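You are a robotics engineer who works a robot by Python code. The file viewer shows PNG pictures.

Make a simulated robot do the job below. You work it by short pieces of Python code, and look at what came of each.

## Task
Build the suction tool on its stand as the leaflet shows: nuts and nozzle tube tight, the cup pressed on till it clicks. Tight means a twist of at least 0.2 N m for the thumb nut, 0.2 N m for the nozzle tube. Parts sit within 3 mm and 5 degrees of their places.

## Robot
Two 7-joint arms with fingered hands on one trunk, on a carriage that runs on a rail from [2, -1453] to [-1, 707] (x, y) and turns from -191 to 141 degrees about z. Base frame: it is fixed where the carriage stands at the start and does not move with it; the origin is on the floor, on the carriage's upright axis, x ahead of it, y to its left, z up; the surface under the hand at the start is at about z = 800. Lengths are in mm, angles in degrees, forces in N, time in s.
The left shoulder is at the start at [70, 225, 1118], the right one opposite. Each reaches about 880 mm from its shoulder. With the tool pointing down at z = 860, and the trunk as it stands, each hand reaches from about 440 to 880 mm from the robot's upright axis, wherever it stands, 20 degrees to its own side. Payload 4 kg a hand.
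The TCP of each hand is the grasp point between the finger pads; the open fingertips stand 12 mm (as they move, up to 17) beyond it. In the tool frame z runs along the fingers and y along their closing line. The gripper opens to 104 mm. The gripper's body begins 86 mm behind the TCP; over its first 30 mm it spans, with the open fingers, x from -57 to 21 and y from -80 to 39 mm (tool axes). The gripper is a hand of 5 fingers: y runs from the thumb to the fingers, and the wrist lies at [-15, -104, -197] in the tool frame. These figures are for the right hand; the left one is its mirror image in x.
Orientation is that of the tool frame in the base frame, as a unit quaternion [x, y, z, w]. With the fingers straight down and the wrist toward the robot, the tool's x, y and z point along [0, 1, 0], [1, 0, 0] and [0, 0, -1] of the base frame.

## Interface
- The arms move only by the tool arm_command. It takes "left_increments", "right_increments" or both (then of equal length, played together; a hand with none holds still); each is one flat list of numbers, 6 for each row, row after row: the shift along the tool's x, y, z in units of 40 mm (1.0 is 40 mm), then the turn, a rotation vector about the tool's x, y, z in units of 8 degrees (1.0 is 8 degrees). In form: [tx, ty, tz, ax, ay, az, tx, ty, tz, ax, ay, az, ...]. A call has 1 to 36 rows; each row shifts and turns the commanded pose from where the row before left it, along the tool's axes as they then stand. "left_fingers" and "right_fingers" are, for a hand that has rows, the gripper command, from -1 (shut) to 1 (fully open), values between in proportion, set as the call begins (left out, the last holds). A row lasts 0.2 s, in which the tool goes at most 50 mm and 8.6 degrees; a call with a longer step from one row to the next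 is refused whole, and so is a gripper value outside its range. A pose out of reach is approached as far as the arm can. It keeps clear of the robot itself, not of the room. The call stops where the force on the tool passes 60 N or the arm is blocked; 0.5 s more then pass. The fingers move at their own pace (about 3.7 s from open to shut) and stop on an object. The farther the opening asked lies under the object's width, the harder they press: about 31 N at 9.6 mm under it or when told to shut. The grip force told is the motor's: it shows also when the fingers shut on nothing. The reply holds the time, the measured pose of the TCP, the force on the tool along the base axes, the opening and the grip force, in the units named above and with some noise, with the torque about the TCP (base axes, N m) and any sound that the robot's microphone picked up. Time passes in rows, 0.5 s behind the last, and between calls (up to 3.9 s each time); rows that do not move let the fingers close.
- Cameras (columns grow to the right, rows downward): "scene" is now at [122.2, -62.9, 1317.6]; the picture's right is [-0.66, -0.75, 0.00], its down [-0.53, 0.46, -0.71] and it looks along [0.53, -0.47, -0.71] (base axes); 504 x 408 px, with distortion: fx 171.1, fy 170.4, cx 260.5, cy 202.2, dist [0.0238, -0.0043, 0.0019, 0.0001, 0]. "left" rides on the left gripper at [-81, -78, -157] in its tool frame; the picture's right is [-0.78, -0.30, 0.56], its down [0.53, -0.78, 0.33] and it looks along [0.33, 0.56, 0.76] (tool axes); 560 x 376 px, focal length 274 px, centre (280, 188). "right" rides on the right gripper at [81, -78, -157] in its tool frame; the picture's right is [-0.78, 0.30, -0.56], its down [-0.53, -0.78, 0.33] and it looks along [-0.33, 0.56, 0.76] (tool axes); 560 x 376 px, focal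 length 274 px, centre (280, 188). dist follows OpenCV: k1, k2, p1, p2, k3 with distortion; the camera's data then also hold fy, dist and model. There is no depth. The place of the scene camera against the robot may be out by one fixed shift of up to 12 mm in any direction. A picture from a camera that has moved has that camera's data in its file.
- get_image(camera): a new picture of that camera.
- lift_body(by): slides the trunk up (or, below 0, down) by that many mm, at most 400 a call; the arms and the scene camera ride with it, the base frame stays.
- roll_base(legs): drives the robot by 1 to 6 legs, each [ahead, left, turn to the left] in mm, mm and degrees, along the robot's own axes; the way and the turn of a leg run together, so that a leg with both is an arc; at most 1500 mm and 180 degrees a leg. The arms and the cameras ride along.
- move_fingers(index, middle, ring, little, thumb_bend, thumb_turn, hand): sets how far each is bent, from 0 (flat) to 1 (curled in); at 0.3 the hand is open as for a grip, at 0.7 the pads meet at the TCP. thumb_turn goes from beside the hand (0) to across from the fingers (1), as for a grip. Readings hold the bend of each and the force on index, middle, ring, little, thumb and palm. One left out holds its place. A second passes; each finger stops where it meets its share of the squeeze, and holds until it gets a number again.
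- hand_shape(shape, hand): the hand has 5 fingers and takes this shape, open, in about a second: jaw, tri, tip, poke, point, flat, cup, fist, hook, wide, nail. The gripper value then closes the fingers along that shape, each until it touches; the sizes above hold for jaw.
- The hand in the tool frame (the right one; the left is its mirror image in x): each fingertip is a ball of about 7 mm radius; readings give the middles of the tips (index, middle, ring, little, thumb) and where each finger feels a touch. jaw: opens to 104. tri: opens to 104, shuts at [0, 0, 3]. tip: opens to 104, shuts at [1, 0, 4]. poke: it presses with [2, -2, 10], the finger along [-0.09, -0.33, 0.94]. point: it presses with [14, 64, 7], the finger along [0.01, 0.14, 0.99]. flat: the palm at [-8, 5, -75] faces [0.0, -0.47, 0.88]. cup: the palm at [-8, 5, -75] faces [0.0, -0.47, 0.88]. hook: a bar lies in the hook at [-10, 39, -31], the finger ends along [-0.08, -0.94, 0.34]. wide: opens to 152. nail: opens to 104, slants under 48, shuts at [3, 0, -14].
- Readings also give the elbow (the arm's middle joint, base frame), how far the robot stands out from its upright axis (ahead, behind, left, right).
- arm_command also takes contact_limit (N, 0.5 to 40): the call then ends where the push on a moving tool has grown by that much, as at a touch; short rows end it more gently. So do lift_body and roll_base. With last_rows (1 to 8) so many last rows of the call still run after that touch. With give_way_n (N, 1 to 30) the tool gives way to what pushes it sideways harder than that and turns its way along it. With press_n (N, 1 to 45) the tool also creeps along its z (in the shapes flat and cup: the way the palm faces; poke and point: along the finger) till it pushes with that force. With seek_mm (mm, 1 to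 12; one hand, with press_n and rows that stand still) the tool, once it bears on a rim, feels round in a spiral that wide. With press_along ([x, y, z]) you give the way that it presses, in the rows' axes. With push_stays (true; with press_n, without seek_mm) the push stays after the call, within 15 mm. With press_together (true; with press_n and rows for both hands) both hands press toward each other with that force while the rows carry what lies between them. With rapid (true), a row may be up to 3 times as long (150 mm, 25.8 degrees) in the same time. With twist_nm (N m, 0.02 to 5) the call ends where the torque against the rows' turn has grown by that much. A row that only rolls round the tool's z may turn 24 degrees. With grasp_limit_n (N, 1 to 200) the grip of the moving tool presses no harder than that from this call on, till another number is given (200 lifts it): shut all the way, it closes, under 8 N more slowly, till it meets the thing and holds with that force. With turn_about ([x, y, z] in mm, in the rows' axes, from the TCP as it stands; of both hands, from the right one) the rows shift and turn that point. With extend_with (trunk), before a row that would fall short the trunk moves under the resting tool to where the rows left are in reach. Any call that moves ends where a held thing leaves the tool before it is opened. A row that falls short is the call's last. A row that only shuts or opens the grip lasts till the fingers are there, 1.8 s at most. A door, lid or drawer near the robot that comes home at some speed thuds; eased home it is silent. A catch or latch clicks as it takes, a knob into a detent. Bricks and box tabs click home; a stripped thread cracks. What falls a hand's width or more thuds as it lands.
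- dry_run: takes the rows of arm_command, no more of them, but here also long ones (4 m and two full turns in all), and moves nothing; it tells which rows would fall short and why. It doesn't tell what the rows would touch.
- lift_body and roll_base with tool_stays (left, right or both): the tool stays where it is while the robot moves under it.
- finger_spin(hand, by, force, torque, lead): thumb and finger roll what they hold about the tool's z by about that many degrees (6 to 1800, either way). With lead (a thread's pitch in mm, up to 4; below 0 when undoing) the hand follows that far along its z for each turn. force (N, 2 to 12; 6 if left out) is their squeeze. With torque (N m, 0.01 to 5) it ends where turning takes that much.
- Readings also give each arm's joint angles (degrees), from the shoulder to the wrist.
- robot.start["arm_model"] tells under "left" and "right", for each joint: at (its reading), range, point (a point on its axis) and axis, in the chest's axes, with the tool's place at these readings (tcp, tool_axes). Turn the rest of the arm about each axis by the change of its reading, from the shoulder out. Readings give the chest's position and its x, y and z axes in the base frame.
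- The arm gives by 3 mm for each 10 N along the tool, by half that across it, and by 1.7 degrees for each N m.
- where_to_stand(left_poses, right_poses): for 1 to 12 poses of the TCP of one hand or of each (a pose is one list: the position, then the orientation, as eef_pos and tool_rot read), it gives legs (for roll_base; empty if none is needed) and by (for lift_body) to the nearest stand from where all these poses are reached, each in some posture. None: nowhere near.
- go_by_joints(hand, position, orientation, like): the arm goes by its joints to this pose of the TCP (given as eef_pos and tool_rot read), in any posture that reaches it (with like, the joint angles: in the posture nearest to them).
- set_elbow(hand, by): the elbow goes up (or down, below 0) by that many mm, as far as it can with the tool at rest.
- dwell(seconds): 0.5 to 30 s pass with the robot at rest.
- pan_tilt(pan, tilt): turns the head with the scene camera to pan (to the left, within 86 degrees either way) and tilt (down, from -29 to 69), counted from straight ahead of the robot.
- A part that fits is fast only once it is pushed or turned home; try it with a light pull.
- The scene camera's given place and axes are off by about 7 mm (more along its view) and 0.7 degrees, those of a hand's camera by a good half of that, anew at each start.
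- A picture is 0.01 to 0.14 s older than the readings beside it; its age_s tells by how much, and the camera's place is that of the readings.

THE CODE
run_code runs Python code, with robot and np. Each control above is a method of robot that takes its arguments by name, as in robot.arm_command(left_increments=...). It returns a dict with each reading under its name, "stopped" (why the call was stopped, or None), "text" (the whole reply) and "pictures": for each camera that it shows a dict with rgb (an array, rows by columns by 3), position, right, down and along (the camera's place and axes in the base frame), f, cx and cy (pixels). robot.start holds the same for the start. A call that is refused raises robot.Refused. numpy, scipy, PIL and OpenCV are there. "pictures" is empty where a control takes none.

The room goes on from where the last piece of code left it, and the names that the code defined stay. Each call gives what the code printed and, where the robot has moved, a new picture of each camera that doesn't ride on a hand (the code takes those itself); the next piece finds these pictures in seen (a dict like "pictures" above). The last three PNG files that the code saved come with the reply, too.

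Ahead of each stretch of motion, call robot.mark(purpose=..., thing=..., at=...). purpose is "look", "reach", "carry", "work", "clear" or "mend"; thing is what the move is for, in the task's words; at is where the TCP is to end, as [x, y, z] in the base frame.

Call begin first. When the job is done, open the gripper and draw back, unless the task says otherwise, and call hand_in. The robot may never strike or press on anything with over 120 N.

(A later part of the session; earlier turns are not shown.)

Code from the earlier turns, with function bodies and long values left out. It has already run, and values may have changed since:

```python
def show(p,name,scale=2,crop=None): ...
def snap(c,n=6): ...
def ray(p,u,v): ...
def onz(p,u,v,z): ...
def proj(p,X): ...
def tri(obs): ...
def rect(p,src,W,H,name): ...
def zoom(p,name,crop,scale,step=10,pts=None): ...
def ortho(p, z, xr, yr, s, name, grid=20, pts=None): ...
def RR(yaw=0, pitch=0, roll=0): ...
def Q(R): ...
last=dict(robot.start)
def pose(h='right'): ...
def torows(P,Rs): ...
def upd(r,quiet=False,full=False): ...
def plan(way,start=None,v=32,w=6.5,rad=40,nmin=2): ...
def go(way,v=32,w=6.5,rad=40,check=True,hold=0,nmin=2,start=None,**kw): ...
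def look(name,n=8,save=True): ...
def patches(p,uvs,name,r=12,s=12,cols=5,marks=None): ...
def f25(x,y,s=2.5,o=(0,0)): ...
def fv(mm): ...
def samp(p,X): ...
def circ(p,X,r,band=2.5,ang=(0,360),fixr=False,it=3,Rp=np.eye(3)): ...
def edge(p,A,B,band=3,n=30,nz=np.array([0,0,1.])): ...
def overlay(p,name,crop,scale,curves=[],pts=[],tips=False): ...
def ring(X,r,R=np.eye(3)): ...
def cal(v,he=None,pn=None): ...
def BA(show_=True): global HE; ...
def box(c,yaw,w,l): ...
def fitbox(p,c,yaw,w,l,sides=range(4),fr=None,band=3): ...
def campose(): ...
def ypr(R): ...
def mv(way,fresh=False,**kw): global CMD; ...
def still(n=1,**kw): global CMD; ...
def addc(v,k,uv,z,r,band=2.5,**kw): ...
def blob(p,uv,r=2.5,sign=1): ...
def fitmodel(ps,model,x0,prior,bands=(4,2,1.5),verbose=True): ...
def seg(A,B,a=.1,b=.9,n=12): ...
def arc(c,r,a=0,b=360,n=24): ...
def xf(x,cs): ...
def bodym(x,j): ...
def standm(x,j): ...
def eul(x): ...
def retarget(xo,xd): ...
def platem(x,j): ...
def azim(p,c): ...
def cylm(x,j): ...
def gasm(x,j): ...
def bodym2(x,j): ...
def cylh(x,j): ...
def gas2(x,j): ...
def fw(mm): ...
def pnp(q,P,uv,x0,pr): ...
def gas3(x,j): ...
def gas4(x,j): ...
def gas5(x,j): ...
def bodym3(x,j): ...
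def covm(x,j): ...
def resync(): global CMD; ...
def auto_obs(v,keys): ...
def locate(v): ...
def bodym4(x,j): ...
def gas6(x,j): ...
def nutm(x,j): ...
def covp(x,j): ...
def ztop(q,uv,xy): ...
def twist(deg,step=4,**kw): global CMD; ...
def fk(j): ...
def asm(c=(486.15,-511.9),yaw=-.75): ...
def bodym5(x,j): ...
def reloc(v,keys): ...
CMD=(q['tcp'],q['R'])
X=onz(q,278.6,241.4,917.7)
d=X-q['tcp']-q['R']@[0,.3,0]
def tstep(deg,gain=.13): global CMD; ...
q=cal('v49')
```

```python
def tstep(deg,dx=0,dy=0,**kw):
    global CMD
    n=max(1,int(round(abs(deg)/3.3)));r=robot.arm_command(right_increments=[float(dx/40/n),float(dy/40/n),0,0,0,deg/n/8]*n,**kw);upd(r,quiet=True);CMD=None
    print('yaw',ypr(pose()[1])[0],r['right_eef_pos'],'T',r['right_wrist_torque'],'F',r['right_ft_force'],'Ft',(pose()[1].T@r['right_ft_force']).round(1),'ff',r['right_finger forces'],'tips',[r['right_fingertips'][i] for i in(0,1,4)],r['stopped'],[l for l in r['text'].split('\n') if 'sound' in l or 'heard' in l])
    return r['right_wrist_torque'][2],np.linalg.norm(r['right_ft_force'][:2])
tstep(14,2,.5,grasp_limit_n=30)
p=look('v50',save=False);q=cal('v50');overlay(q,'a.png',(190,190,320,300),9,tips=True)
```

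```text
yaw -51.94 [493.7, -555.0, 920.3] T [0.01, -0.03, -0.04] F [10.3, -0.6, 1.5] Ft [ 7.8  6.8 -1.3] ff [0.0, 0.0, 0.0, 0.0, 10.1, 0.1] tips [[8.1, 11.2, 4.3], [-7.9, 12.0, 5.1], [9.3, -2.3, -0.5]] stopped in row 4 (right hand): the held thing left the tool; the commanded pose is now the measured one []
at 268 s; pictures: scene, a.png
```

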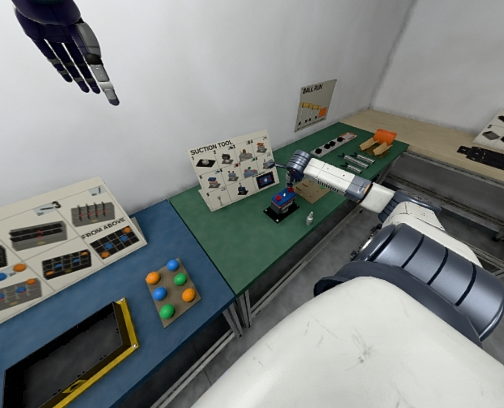

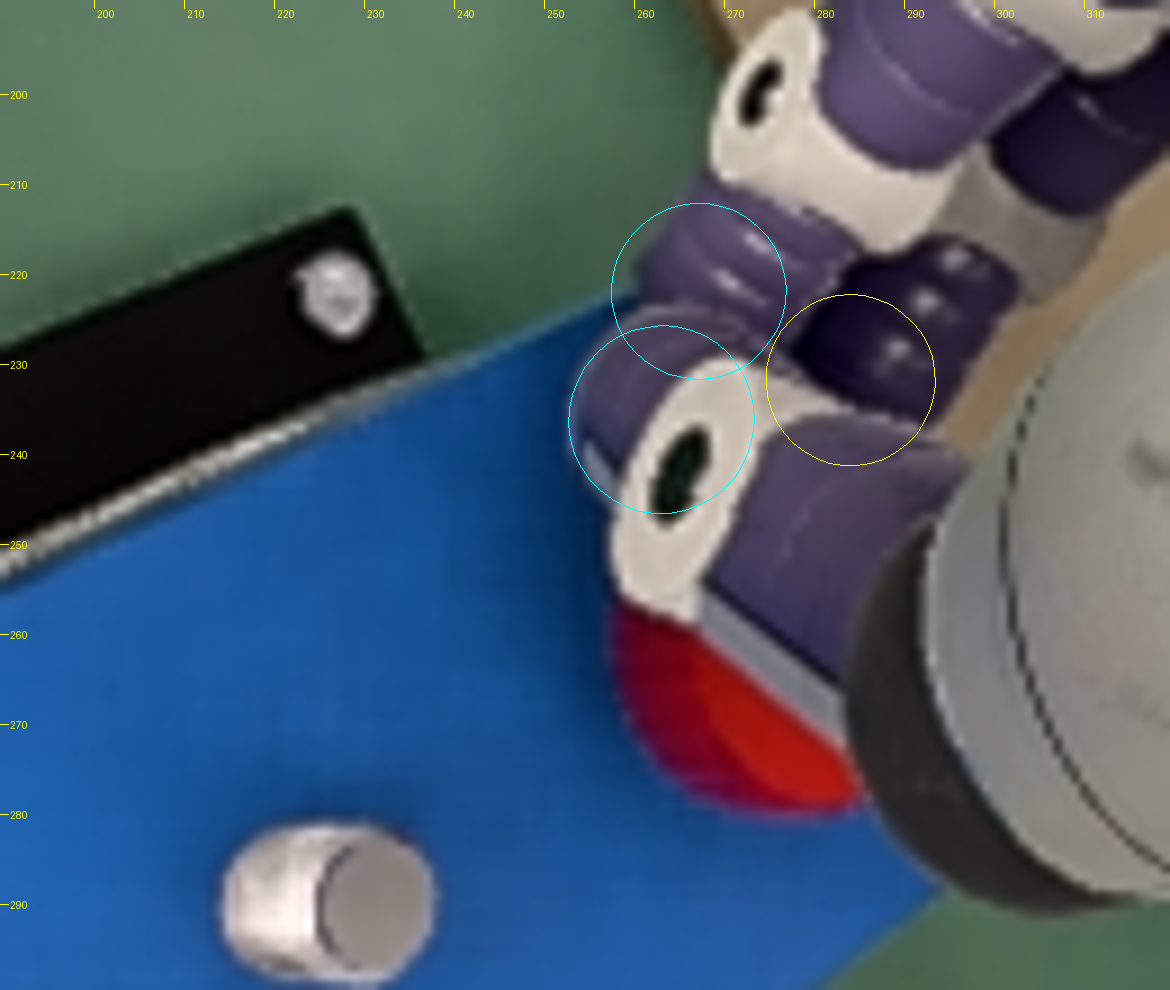

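```python
p=look('v51');q=reloc('v51',['l1','l2','l3','l4','l5','l6','s2']);print(q['tcp'])
overlay(q,'a.png',(60,160,350,376),5,asm()+[ring([486,-553.4,917.7],12.7)],tips=True)
zoom(snap('scene'),'b.png',(255,170,325,235),14)
```

```text
locate [-0.46  0.8  -1.13  0.04  0.03 -0.03] 0.42
locate [-0.47  0.81 -1.13  0.04  0.03 -0.03] 0.44999999999999996
[ 493.23096956 -554.192547    919.17021636]
at 268 s; pictures: v.png, a.png, b.png
```

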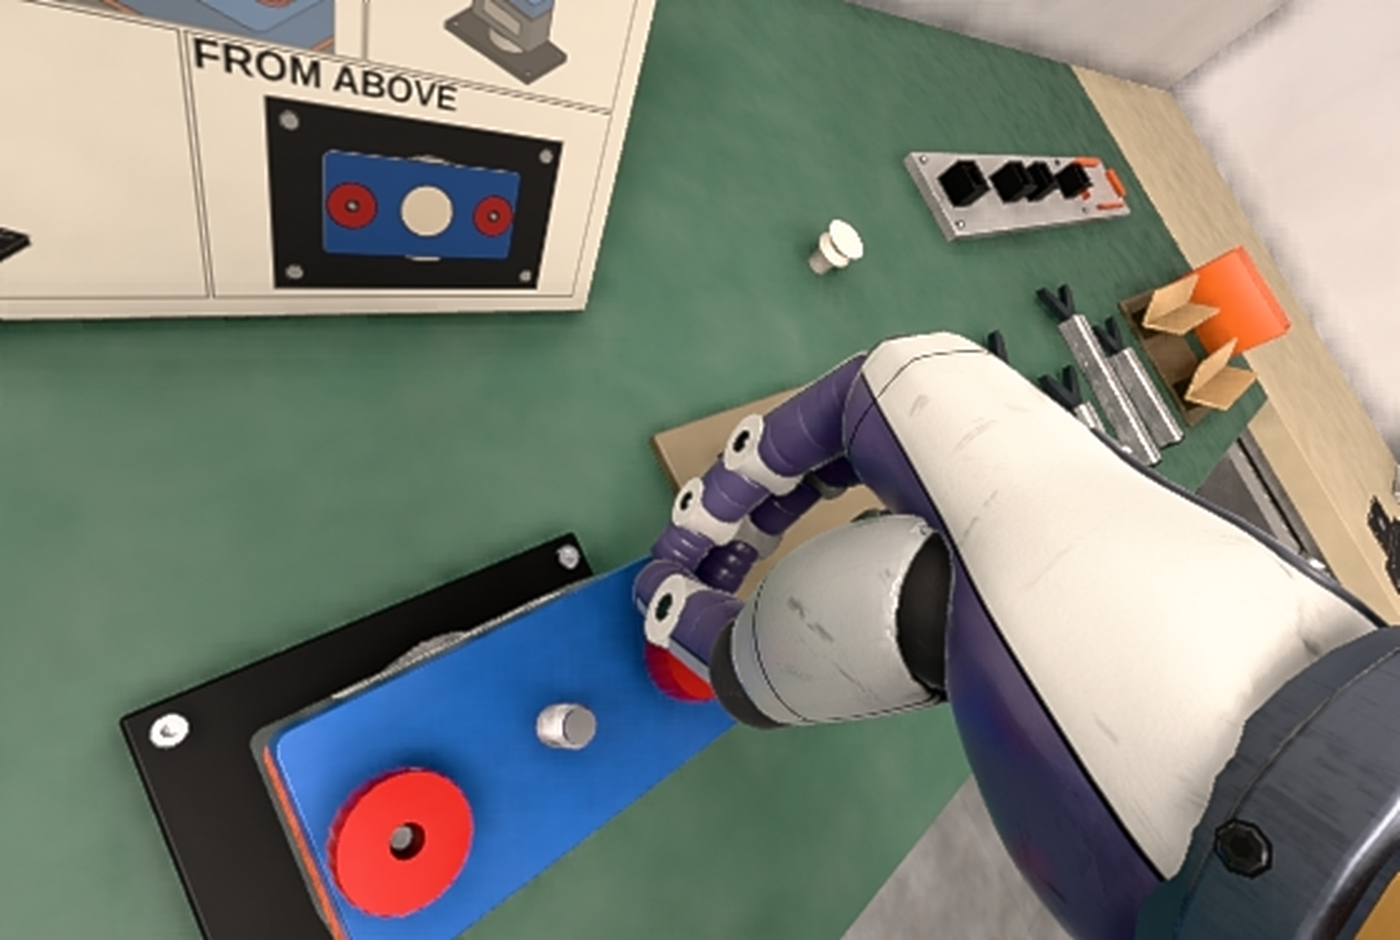

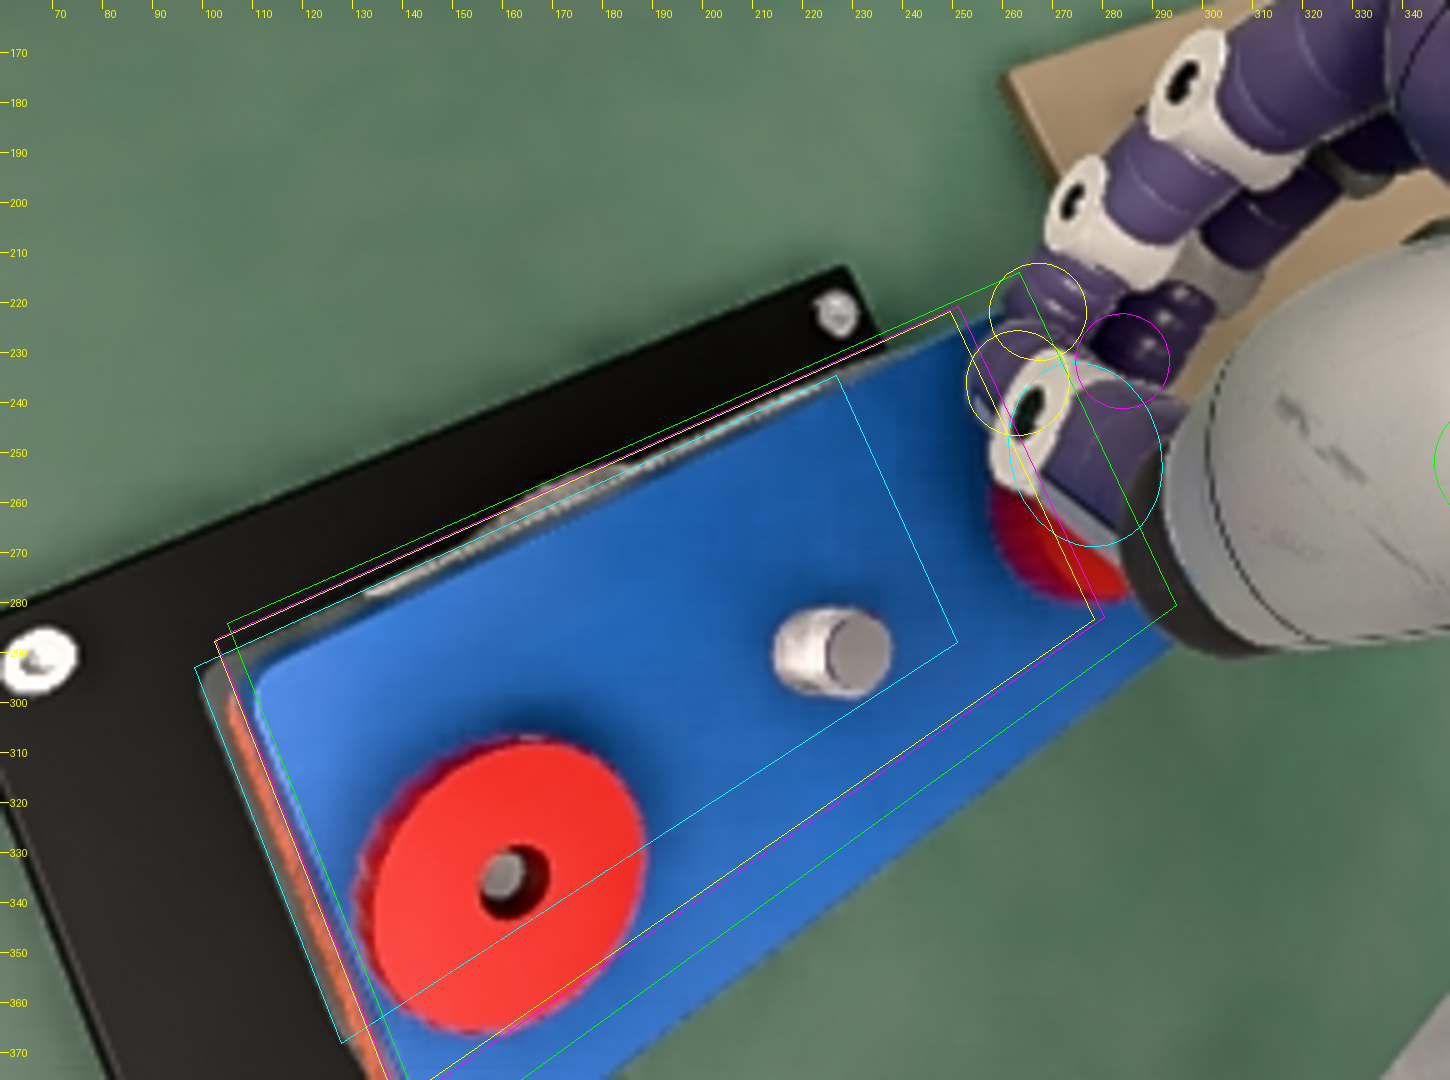

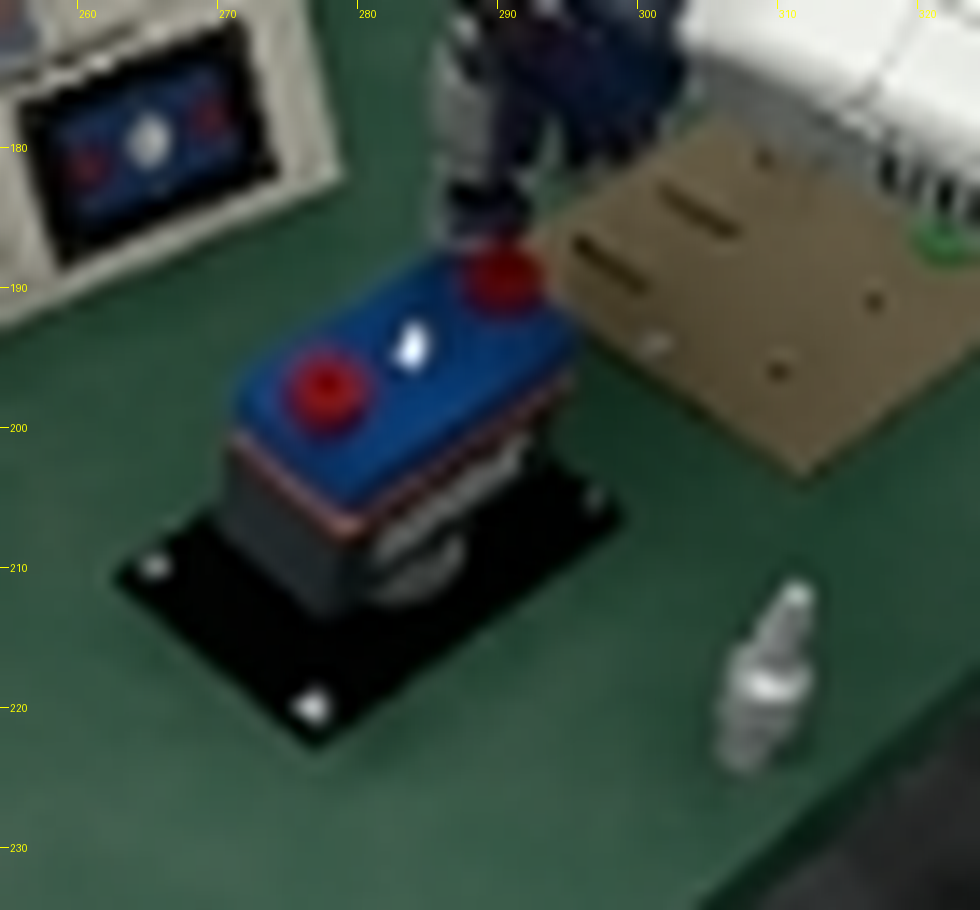

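```python
robot.mark(purpose='mend',thing='second thumb nut',at=[507,-554,938])
CMD=(q['tcp'],q['R']);c=CMD
mv([(c[0]+[12,0,5],c[1]),(c[0]+[15,0,20],c[1])],v=3,rad=4,grasp_limit_n=20)
p=look('v52');q=reloc('v52',['l1','l2','l3','l4','l5','l6','s2']);print(q['tcp'])
overlay(q,'a.png',(60,160,350,376),5,asm()+[ring([486,-553.4,917.7],12.7)],tips=True)
```

```text
time_s: 269.2 | eef_pos: [502.1, -553.8, 924.0] | ft_force: [17.9, -0.7, -0.7] | wrist_torque: [-0.02, -0.08, -0.12] | opening: 8.2 | grip_force: 0.0 | bend: [0.67, 0.67, 0.95, 0.96, 0.66, 1.0] | finger forces: [0.1, 0.1, 0.0, 0.1, 16.2, 0.0] | fingertips: [[8.1, 11.2, 4.3], [-7.7, 11.3, 4.3], [-25.2, -6.9, -55.3], [-35.9, -8.4, -62.3], [1.1, -9.6, 2.4]] | touch: [-, -, -, -, [-6.8, -13.5, 3.4]] | joint angles: [4.2, 65.2, -4.2, 102.1, 31.2, -78.0, 67.7] | right joints allow a turn about the tool's z of: [120.0, -210.0] | stopped in row 1 (right hand): the held thing left the tool; the commanded pose is now the measured one | yaw,pitch,roll [-52.31   1.35   1.48] | stopped stopped in row 1 (right hand): the held thing left the tool; the commanded pose is now the measured one
   rows 12 err [ -6.1   0.4 -15.2]
locate [-1.    0.09  0.2   0.02  0.01 -0.03] 0.3
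locate [-1.    0.08  0.2   0.02  0.01 -0.03] 0.3
[ 501.09500658 -553.71544382  924.19606381]
at 269 s; pictures: scene, v.png, a.png
```

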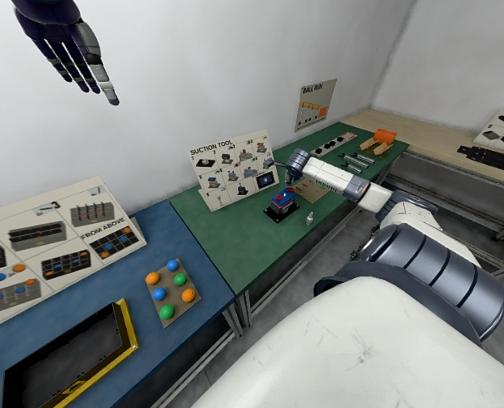

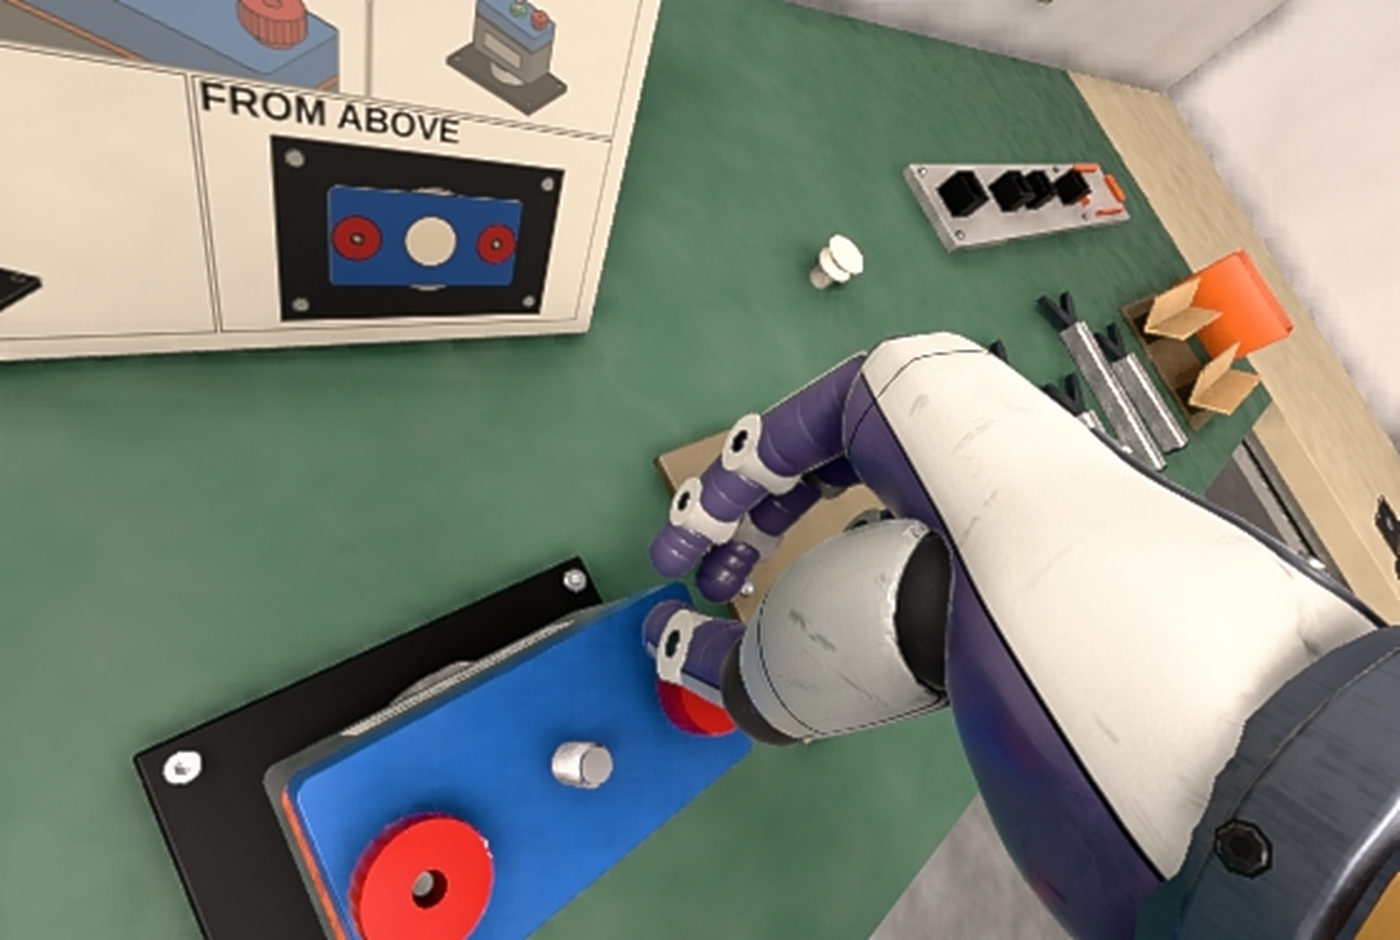

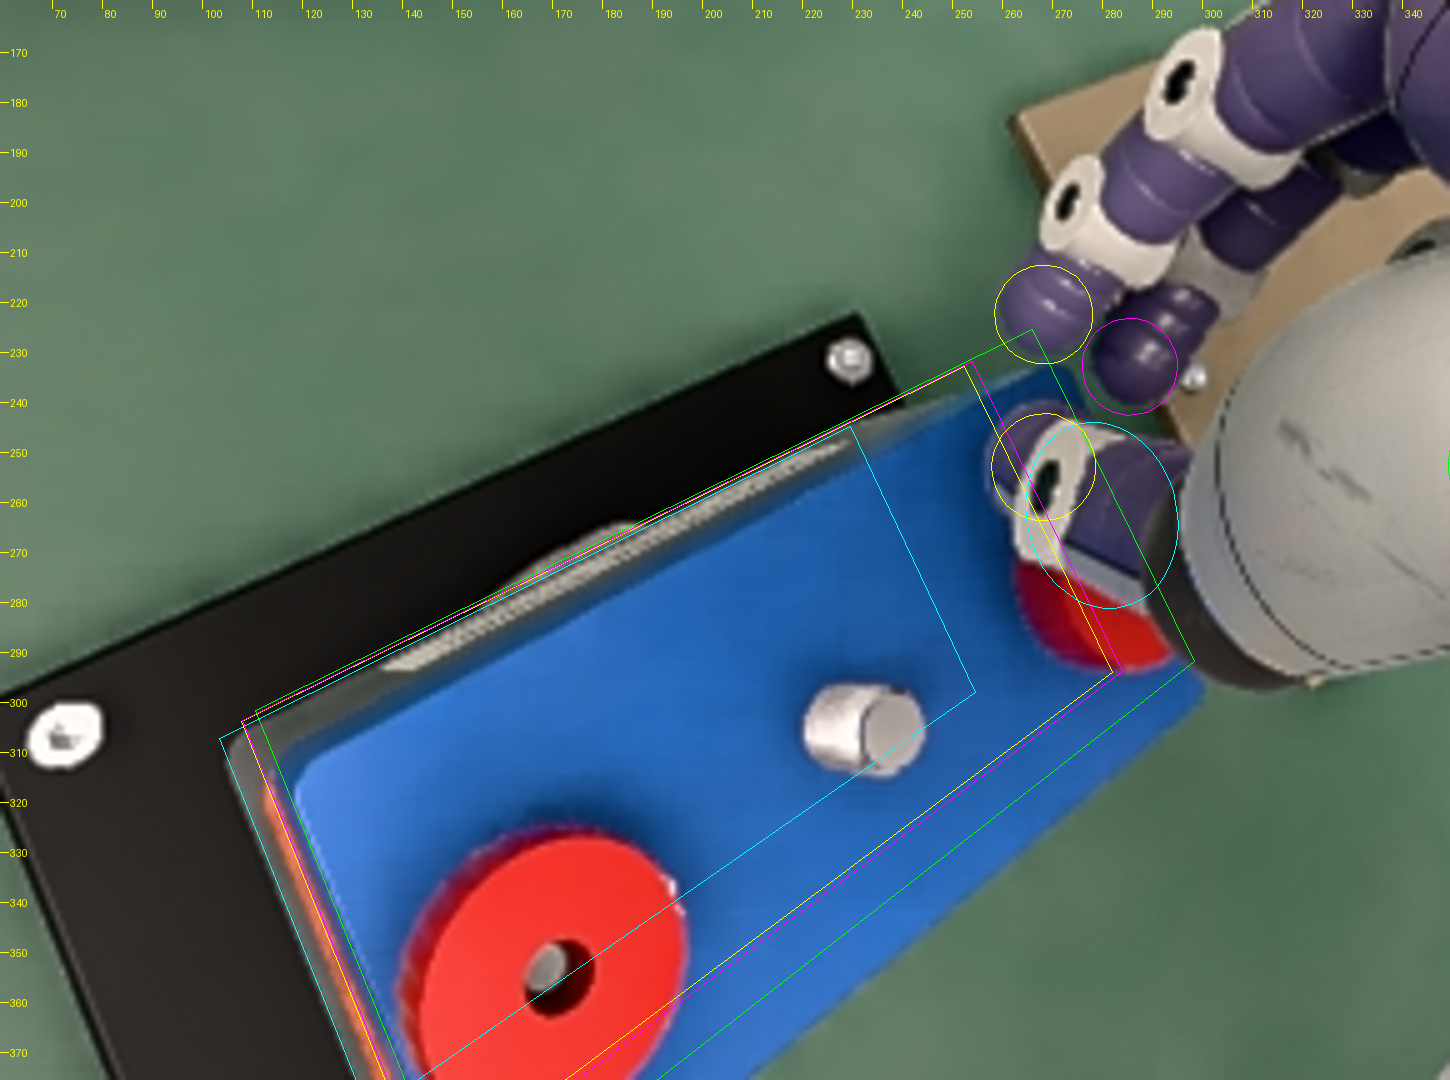

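```python
CMD=(q['tcp'],q['R']);c=CMD
robot.mark(purpose='mend',thing='second thumb nut',at=[518,-554,942])
mv([(c[0]+[14,0,3],c[1]),(c[0]+[17,0,18],c[1])],v=3,rad=4)
p=look('v53');q=reloc('v53',['l1','l2','l3','l4','l5','l6','s2']);print(q['tcp'])
overlay(q,'a.png',(60,160,350,376),5,asm()+[ring([486,-553.4,917.7],12.7)],tips=True)
```

```text
time_s: 271.7 | eef_pos: [510.5, -554.2, 939.8] | ft_force: [2.0, 0.0, 0.3] | wrist_torque: [-0.01, 0.04, -0.02] | opening: 7.6 | grip_force: 0.0 | bend: [0.67, 0.67, 0.95, 0.96, 0.67, 1.0] | finger forces: [0.1, 0.0, 0.1, 0.0, 0.1, 0.0] | fingertips: [[8.1, 11.2, 4.3], [-7.7, 11.3, 4.3], [-25.2, -6.9, -55.3], [-35.9, -8.4, -62.3], [0.0, -12.2, 2.5]] | joint angles: [10.0, 64.3, -6.6, 100.4, 31.8, -80.9, 64.9] | right joints allow a turn about the tool's z of: [50.0, -200.0] | yaw,pitch,roll [-52.09   1.17   0.93] | stopped None
   rows 12 err [-7.6 -0.5 -2.4]
locate [ 0.02  0.86 -0.54  0.04 -0.   -0.02] 0.42
locate [ 0.02  0.87 -0.54  0.04 -0.   -0.02] 0.42
[ 510.521011   -553.33423171  939.2571128 ]
at 272 s; pictures: scene, v.png, a.png
```

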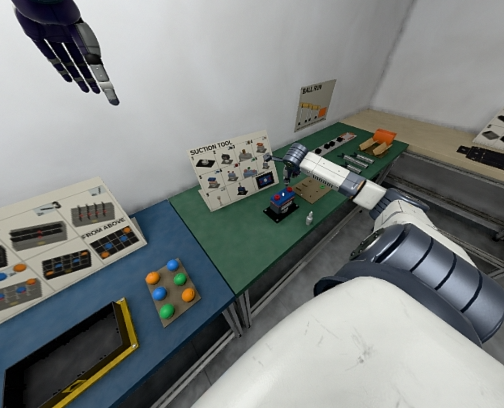

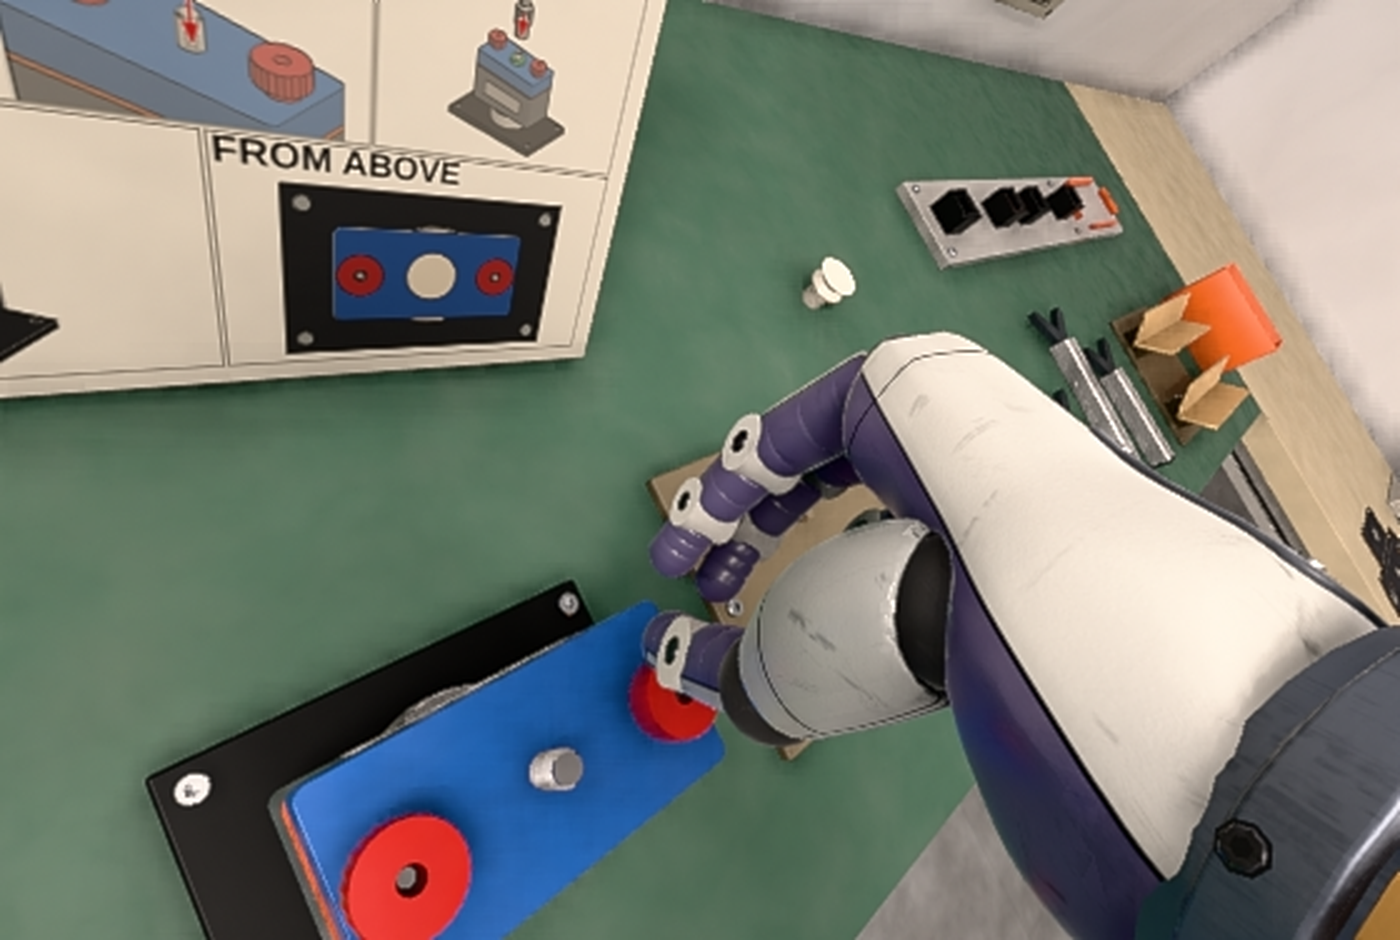

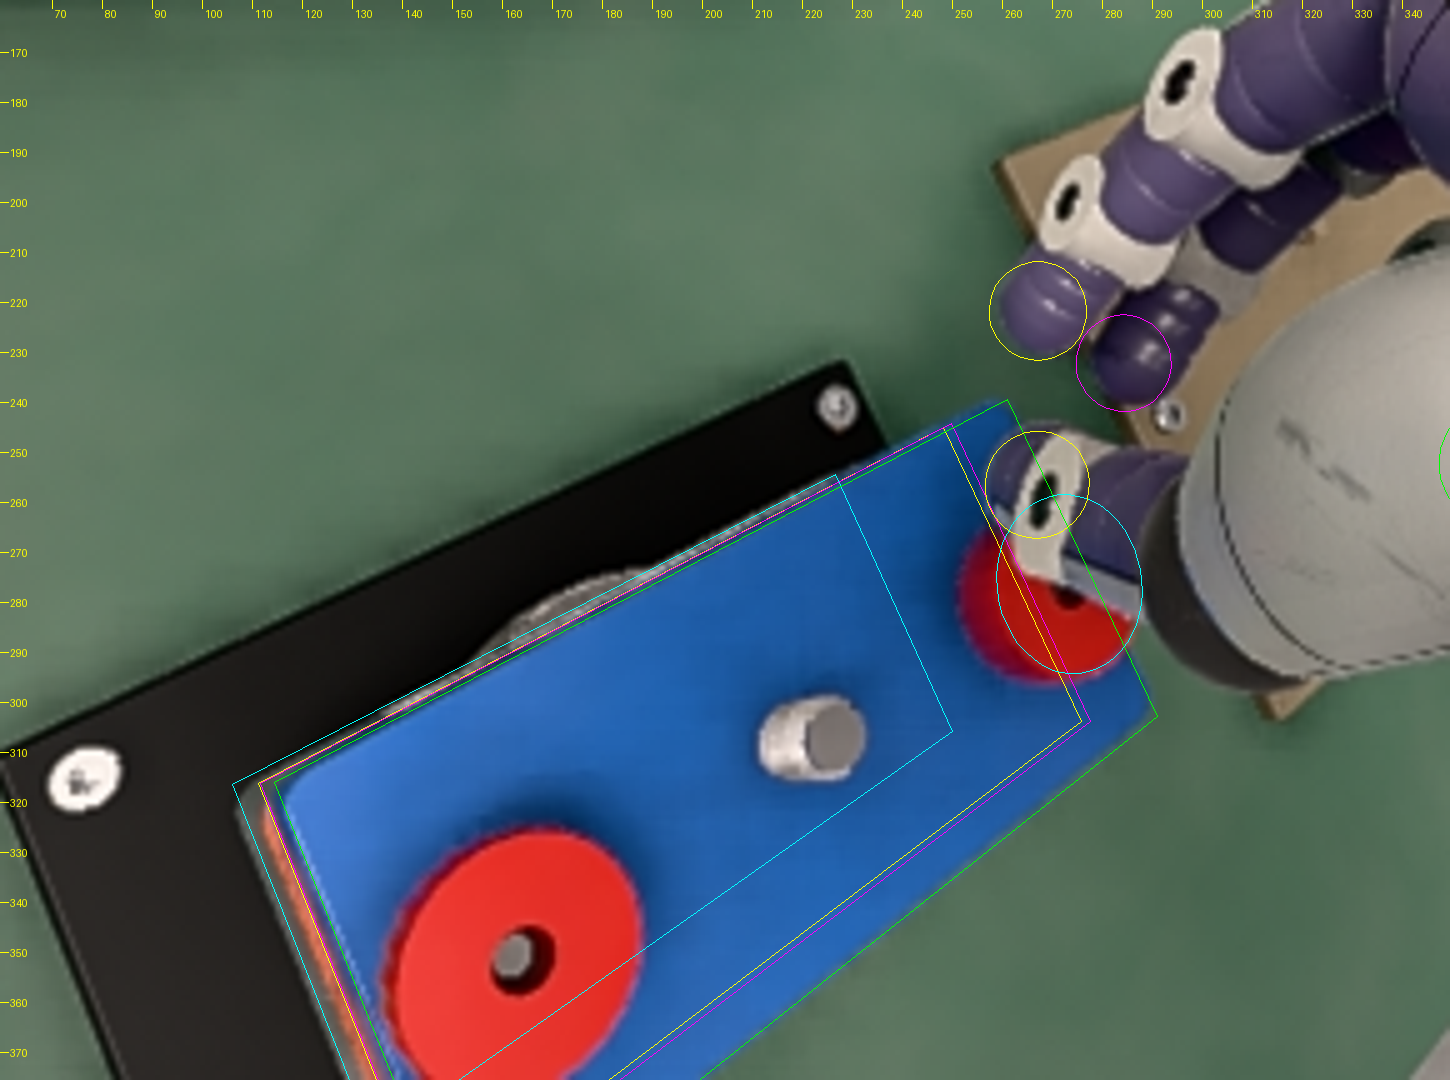

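```python
T0=onz(q,*f25(567,768),917.3);N1=onz(q,*f25(410,878),917.7);N2=2*T0-N1;print(N1,T0,N2)
CMD=(q['tcp'],q['R'])
robot.mark(purpose='mend',thing='second thumb nut',at=[486,-553,915])
mv([([N2[0],N2[1],937],RR(-25)),([N2[0],N2[1],930],RR(-15))],v=4,w=6,rad=3,right_fingers=fv(38))
p=look('v54',save=False);q=reloc('v54',['l1','l2','l3','l4','l6','s1','s3']);print(q['tcp'],CMD[0])
def nutpos(q,X0):
    x=fitmodel([q],lambda x,j:[arc(x[:3],3.1)],[X0[0],X0[1],917.7],[3,3,.02],bands=(3,2,1.5),verbose=False);print('nut',x.round(1),'tool',(q['R'].T@(x-q['tcp'])).round(1));return x
N2=nutpos(q,N2);N1=nutpos(q,N1)
overlay(q,'a.png',(120,160,350,320),6,[ring(N2,12.7),ring(N2,3.1),ring(N1,12.7)],tips=True)
```

```text
[ 486.3224015  -470.18547051  917.7       ] [ 486.83199122 -511.72121043  917.3       ] [ 487.34158094 -553.25695036  916.9       ]
time_s: 274.1 | eef_pos: [487.1, -553.9, 931.2] | ft_force: [-0.2, -0.5, -0.4] | wrist_torque: [-0.01, -0.06, -0.03] | opening: 36.6 | grip_force: 0.1 | bend: [0.55, 0.55, 0.95, 0.96, 0.56, 1.0] | finger forces: [0.0, 0.0, 0.1, 0.0, 0.0, 0.0] | fingertips: [[8.0, 25.1, 4.3], [-7.7, 25.6, 4.1], [-25.2, -6.9, -55.3], [-35.9, -8.4, -62.3], [-0.1, -26.6, 2.9]] | joint angles: [-17.0, 73.9, 12.7, 99.2, 58.8, -53.2, 25.6] | right joints allow a turn about the tool's z of: [160.0, -170.0] | yaw,pitch,roll [-14.86   0.18  -0.14] | stopped None
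   rows 10 err [-0.2 -0.6  1.2]
locate [ 0.27 -0.58 -0.95 -0.03  0.03  0.01] 0.15
locate [ 0.27 -0.59 -0.95 -0.03  0.02  0.01] 0.15
[ 487.37208477 -554.48562928  930.24880081] [ 487.34158094 -553.25695036  930.        ]
nut [ 486.1 -553.   917.7] tool [ 1.2 -1.7 12.5]
nut [ 486.1 -470.7  917.7] tool [ 80.7 -22.8  12.2]
at 274 s; pictures: scene, a.png
```

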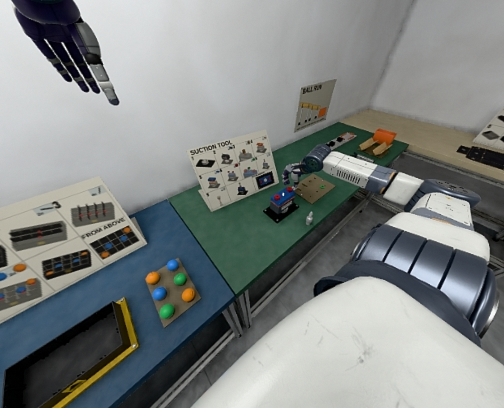

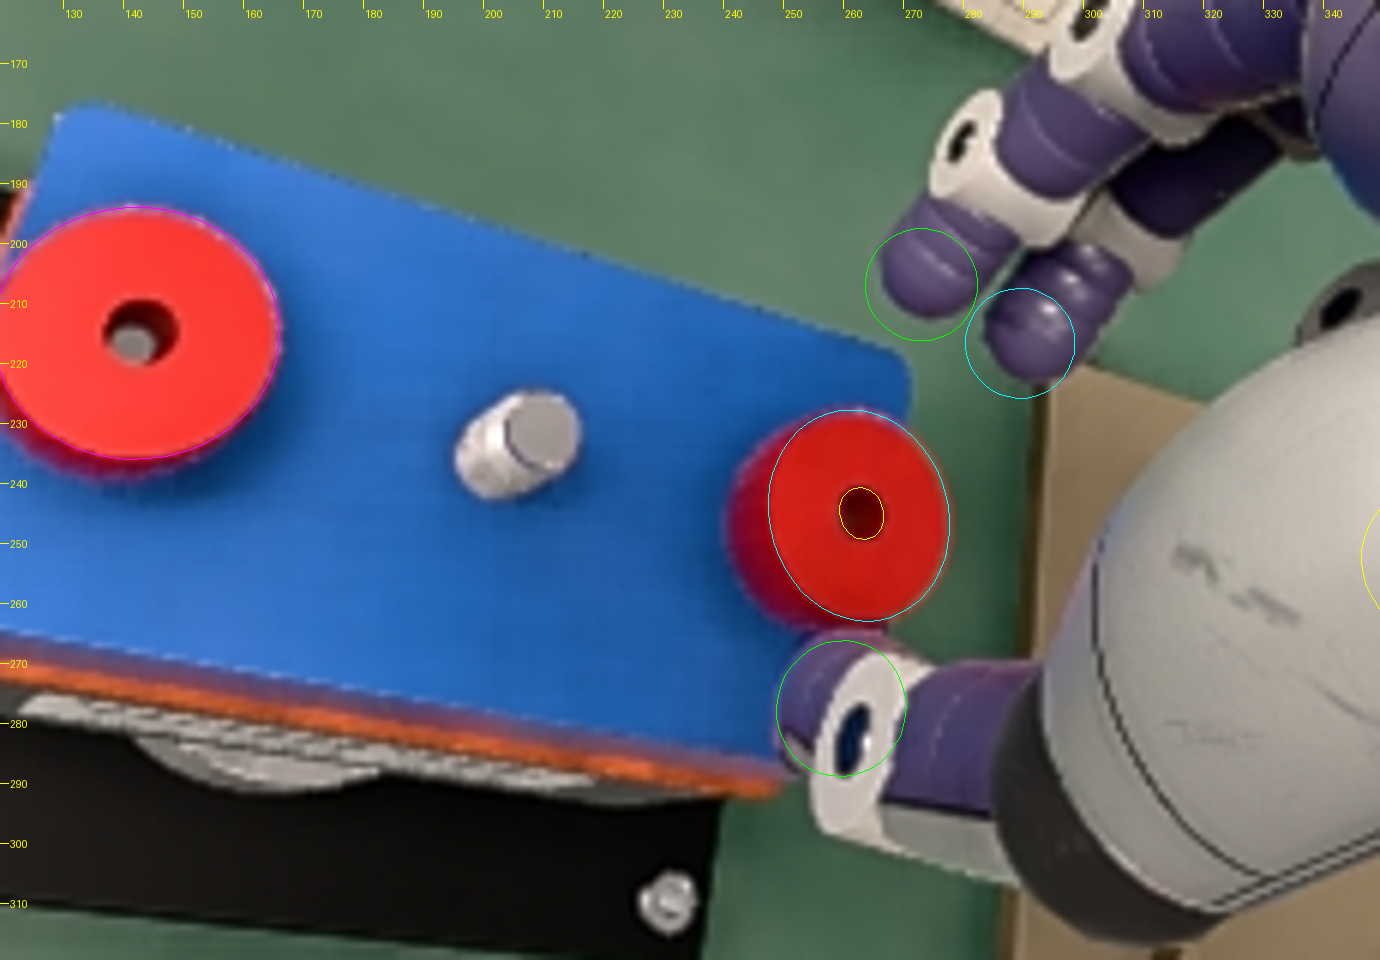

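```python
def over(q,X,z,tx=-.5,ty=.3):
    d=np.array([X[0],X[1],z])-q['tcp']-q['R']@[tx,ty,0];return (CMD[0]+d,CMD[1])
robot.mark(purpose='work',thing='second thumb nut',at=[486,-553,915])
mv([over(q,N2,914.7)],v=6,right_fingers=fv(32))
still(1,right_fingers=fv(8),grasp_limit_n=31)
for a in (7,4,4):
    T,F=tstep(a)
    if T>=.26 or F>7 or last['stopped']: break
p=look('v55',save=False);q=cal('v55');overlay(q,'a.png',(190,190,320,300),9,tips=True)
```

```text
time_s: 275.3 | eef_pos: [487.5, -553.1, 917.9] | ft_force: [-0.4, 0.5, 0.0] | wrist_torque: [0.03, 0.0, -0.03] | opening: 32.7 | grip_force: 0.1 | bend: [0.58, 0.58, 0.95, 0.96, 0.57, 1.0] | finger forces: [0.0, 0.1, 0.0, 0.1, 0.0, 0.1] | fingertips: [[8.6, 23.0, 4.0], [-8.8, 23.3, 3.6], [-25.2, -6.9, -55.3], [-35.9, -8.4, -62.3], [0.1, -24.5, 2.8]] | joint angles: [-16.1, 72.8, 10.3, 98.8, 57.1, -51.9, 26.1] | right joints allow a turn about the tool's z of: [160.0, -170.0] | yaw,pitch,roll [-14.86   0.25  -0.05] | stopped None
   rows 5 err [ 1.6 -1.9  3.5]
time_s: 276.4 | eef_pos: [485.4, -551.7, 914.5] | ft_force: [-2.5, 0.0, -0.1] | mean force: [-1.51, 0.14, -0.01] | wrist_torque: [-0.01, 0.01, -0.02] | opening: 18.5 | grip_force: 31.2 | bend: [0.65, 0.65, 0.99, 1.0, 0.62, 1.0] | finger forces: [12.1, 11.9, 0.0, 0.1, 27.7, 0.0] | fingertips: [[9.7, 15.3, 3.0], [-9.4, 16.2, 2.7], [-24.2, -7.6, -61.0], [-35.7, -6.9, -67.5], [0.0, -15.7, 2.1]] | touch: [[7.8, 10.3, 2.8], [-6.8, 12.0, 3.1], -, -, [0.4, -11.1, 2.1]] | joint angles: [-16.3, 72.7, 10.3, 98.8, 57.0, -51.9, 26.1] | right joints allow a turn about the tool's z of: [160.0, -170.0] | yaw,pitch,roll [-14.86   0.09  -0.07] | stopped None
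yaw -21.76 [486.0, -551.0, 915.4] T [0.07, 0.01, 0.09] F [-1.9, 3.0, 0.1] Ft [ 2.1 -2.9 -0.1] ff [12.7, 13.0, 0.0, 0.1, 26.8, 0.1] tips [[8.6, 15.7, 2.9], [-9.4, 16.2, 2.7], [-2.1, -15.9, 2.5]] None []
yaw -25.83 [485.7, -550.3, 915.4] T [0.02, 0.04, 0.14] F [-2.4, 2.0, 0.1] Ft [ 0.8 -3.  -0.1] ff [13.1, 13.5, 0.0, 0.0, 27.0, 0.0] tips [[7.8, 14.4, 3.4], [-9.0, 17.3, 3.2], [-3.7, -16.7, 2.8]] None []
yaw -29.59 [485.7, -550.2, 915.3] T [0.02, 0.0, 0.23] F [-1.0, 2.8, 0.4] Ft [ 1.9 -2.3 -0.4] ff [14.0, 13.4, 0.0, 0.1, 27.3, 0.1] tips [[7.8, 14.4, 3.4], [-9.0, 17.3, 3.2], [-3.6, -15.5, 0.8]] None []
at 279 s; pictures: scene, a.png
```

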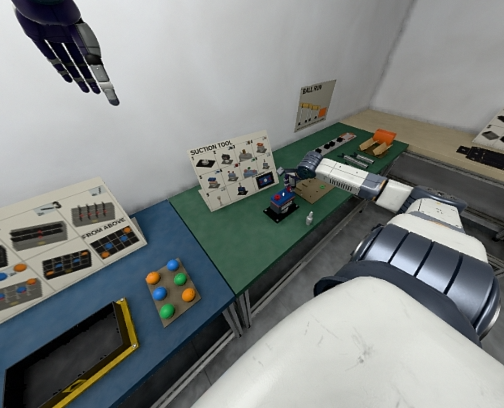

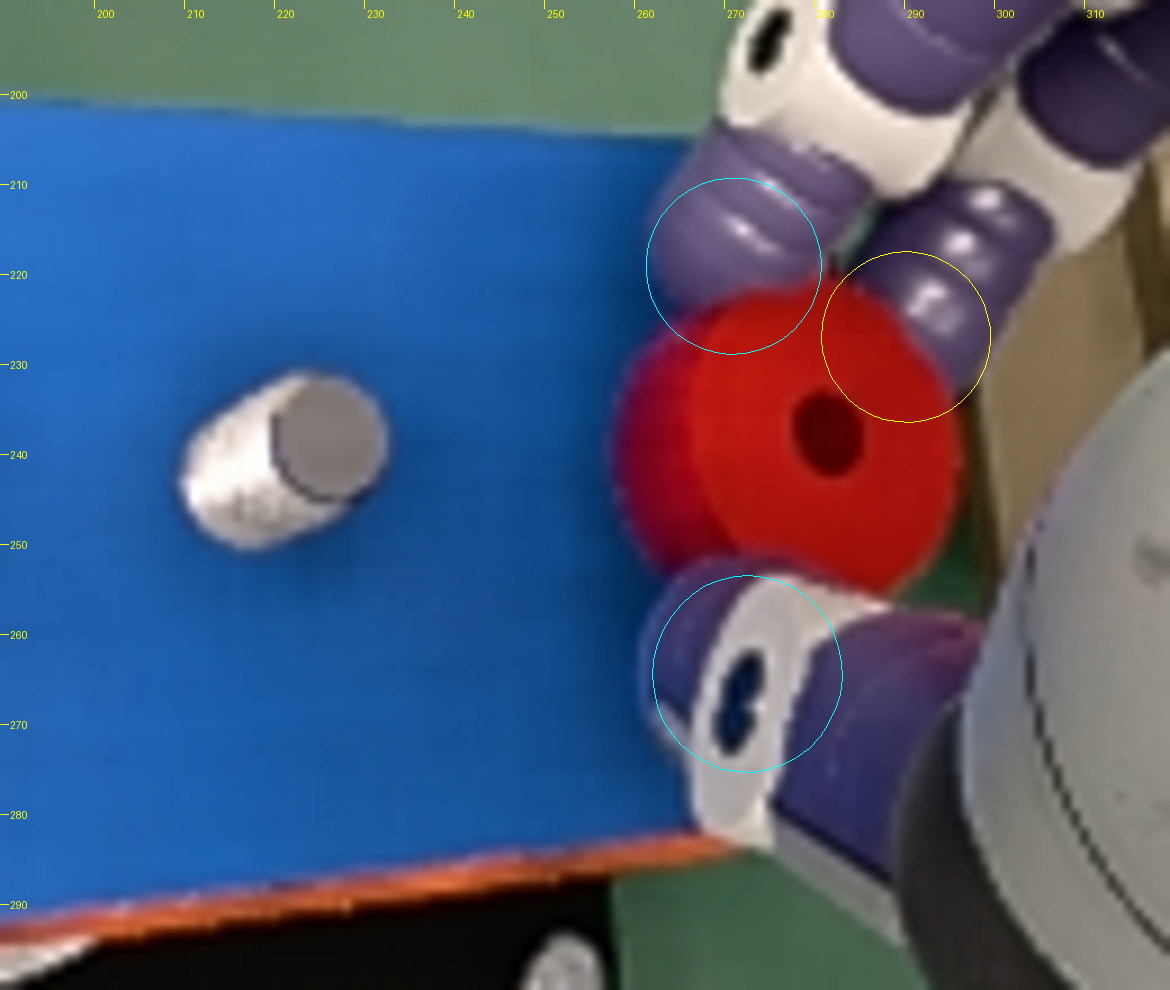

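```python
for a in (4,4):
    T,F=tstep(a)
    if T>=.28 or F>7 or last['stopped']: break
p=look('v56',save=False);q=cal('v56');overlay(q,'a.png',(190,190,320,300),9,tips=True)
```

```text
yaw -33.18 [486.0, -550.1, 915.3] T [0.0, -0.01, 0.28] F [-2.6, 3.1, -0.6] Ft [ 1.2 -3.9  0.6] ff [15.6, 12.0, 0.1, 0.1, 28.8, 0.0] tips [[9.2, 14.2, 3.7], [-10.1, 17.4, 3.6], [-4.8, -16.6, 2.2]] None []
at 279 s; pictures: scene, a.png
```

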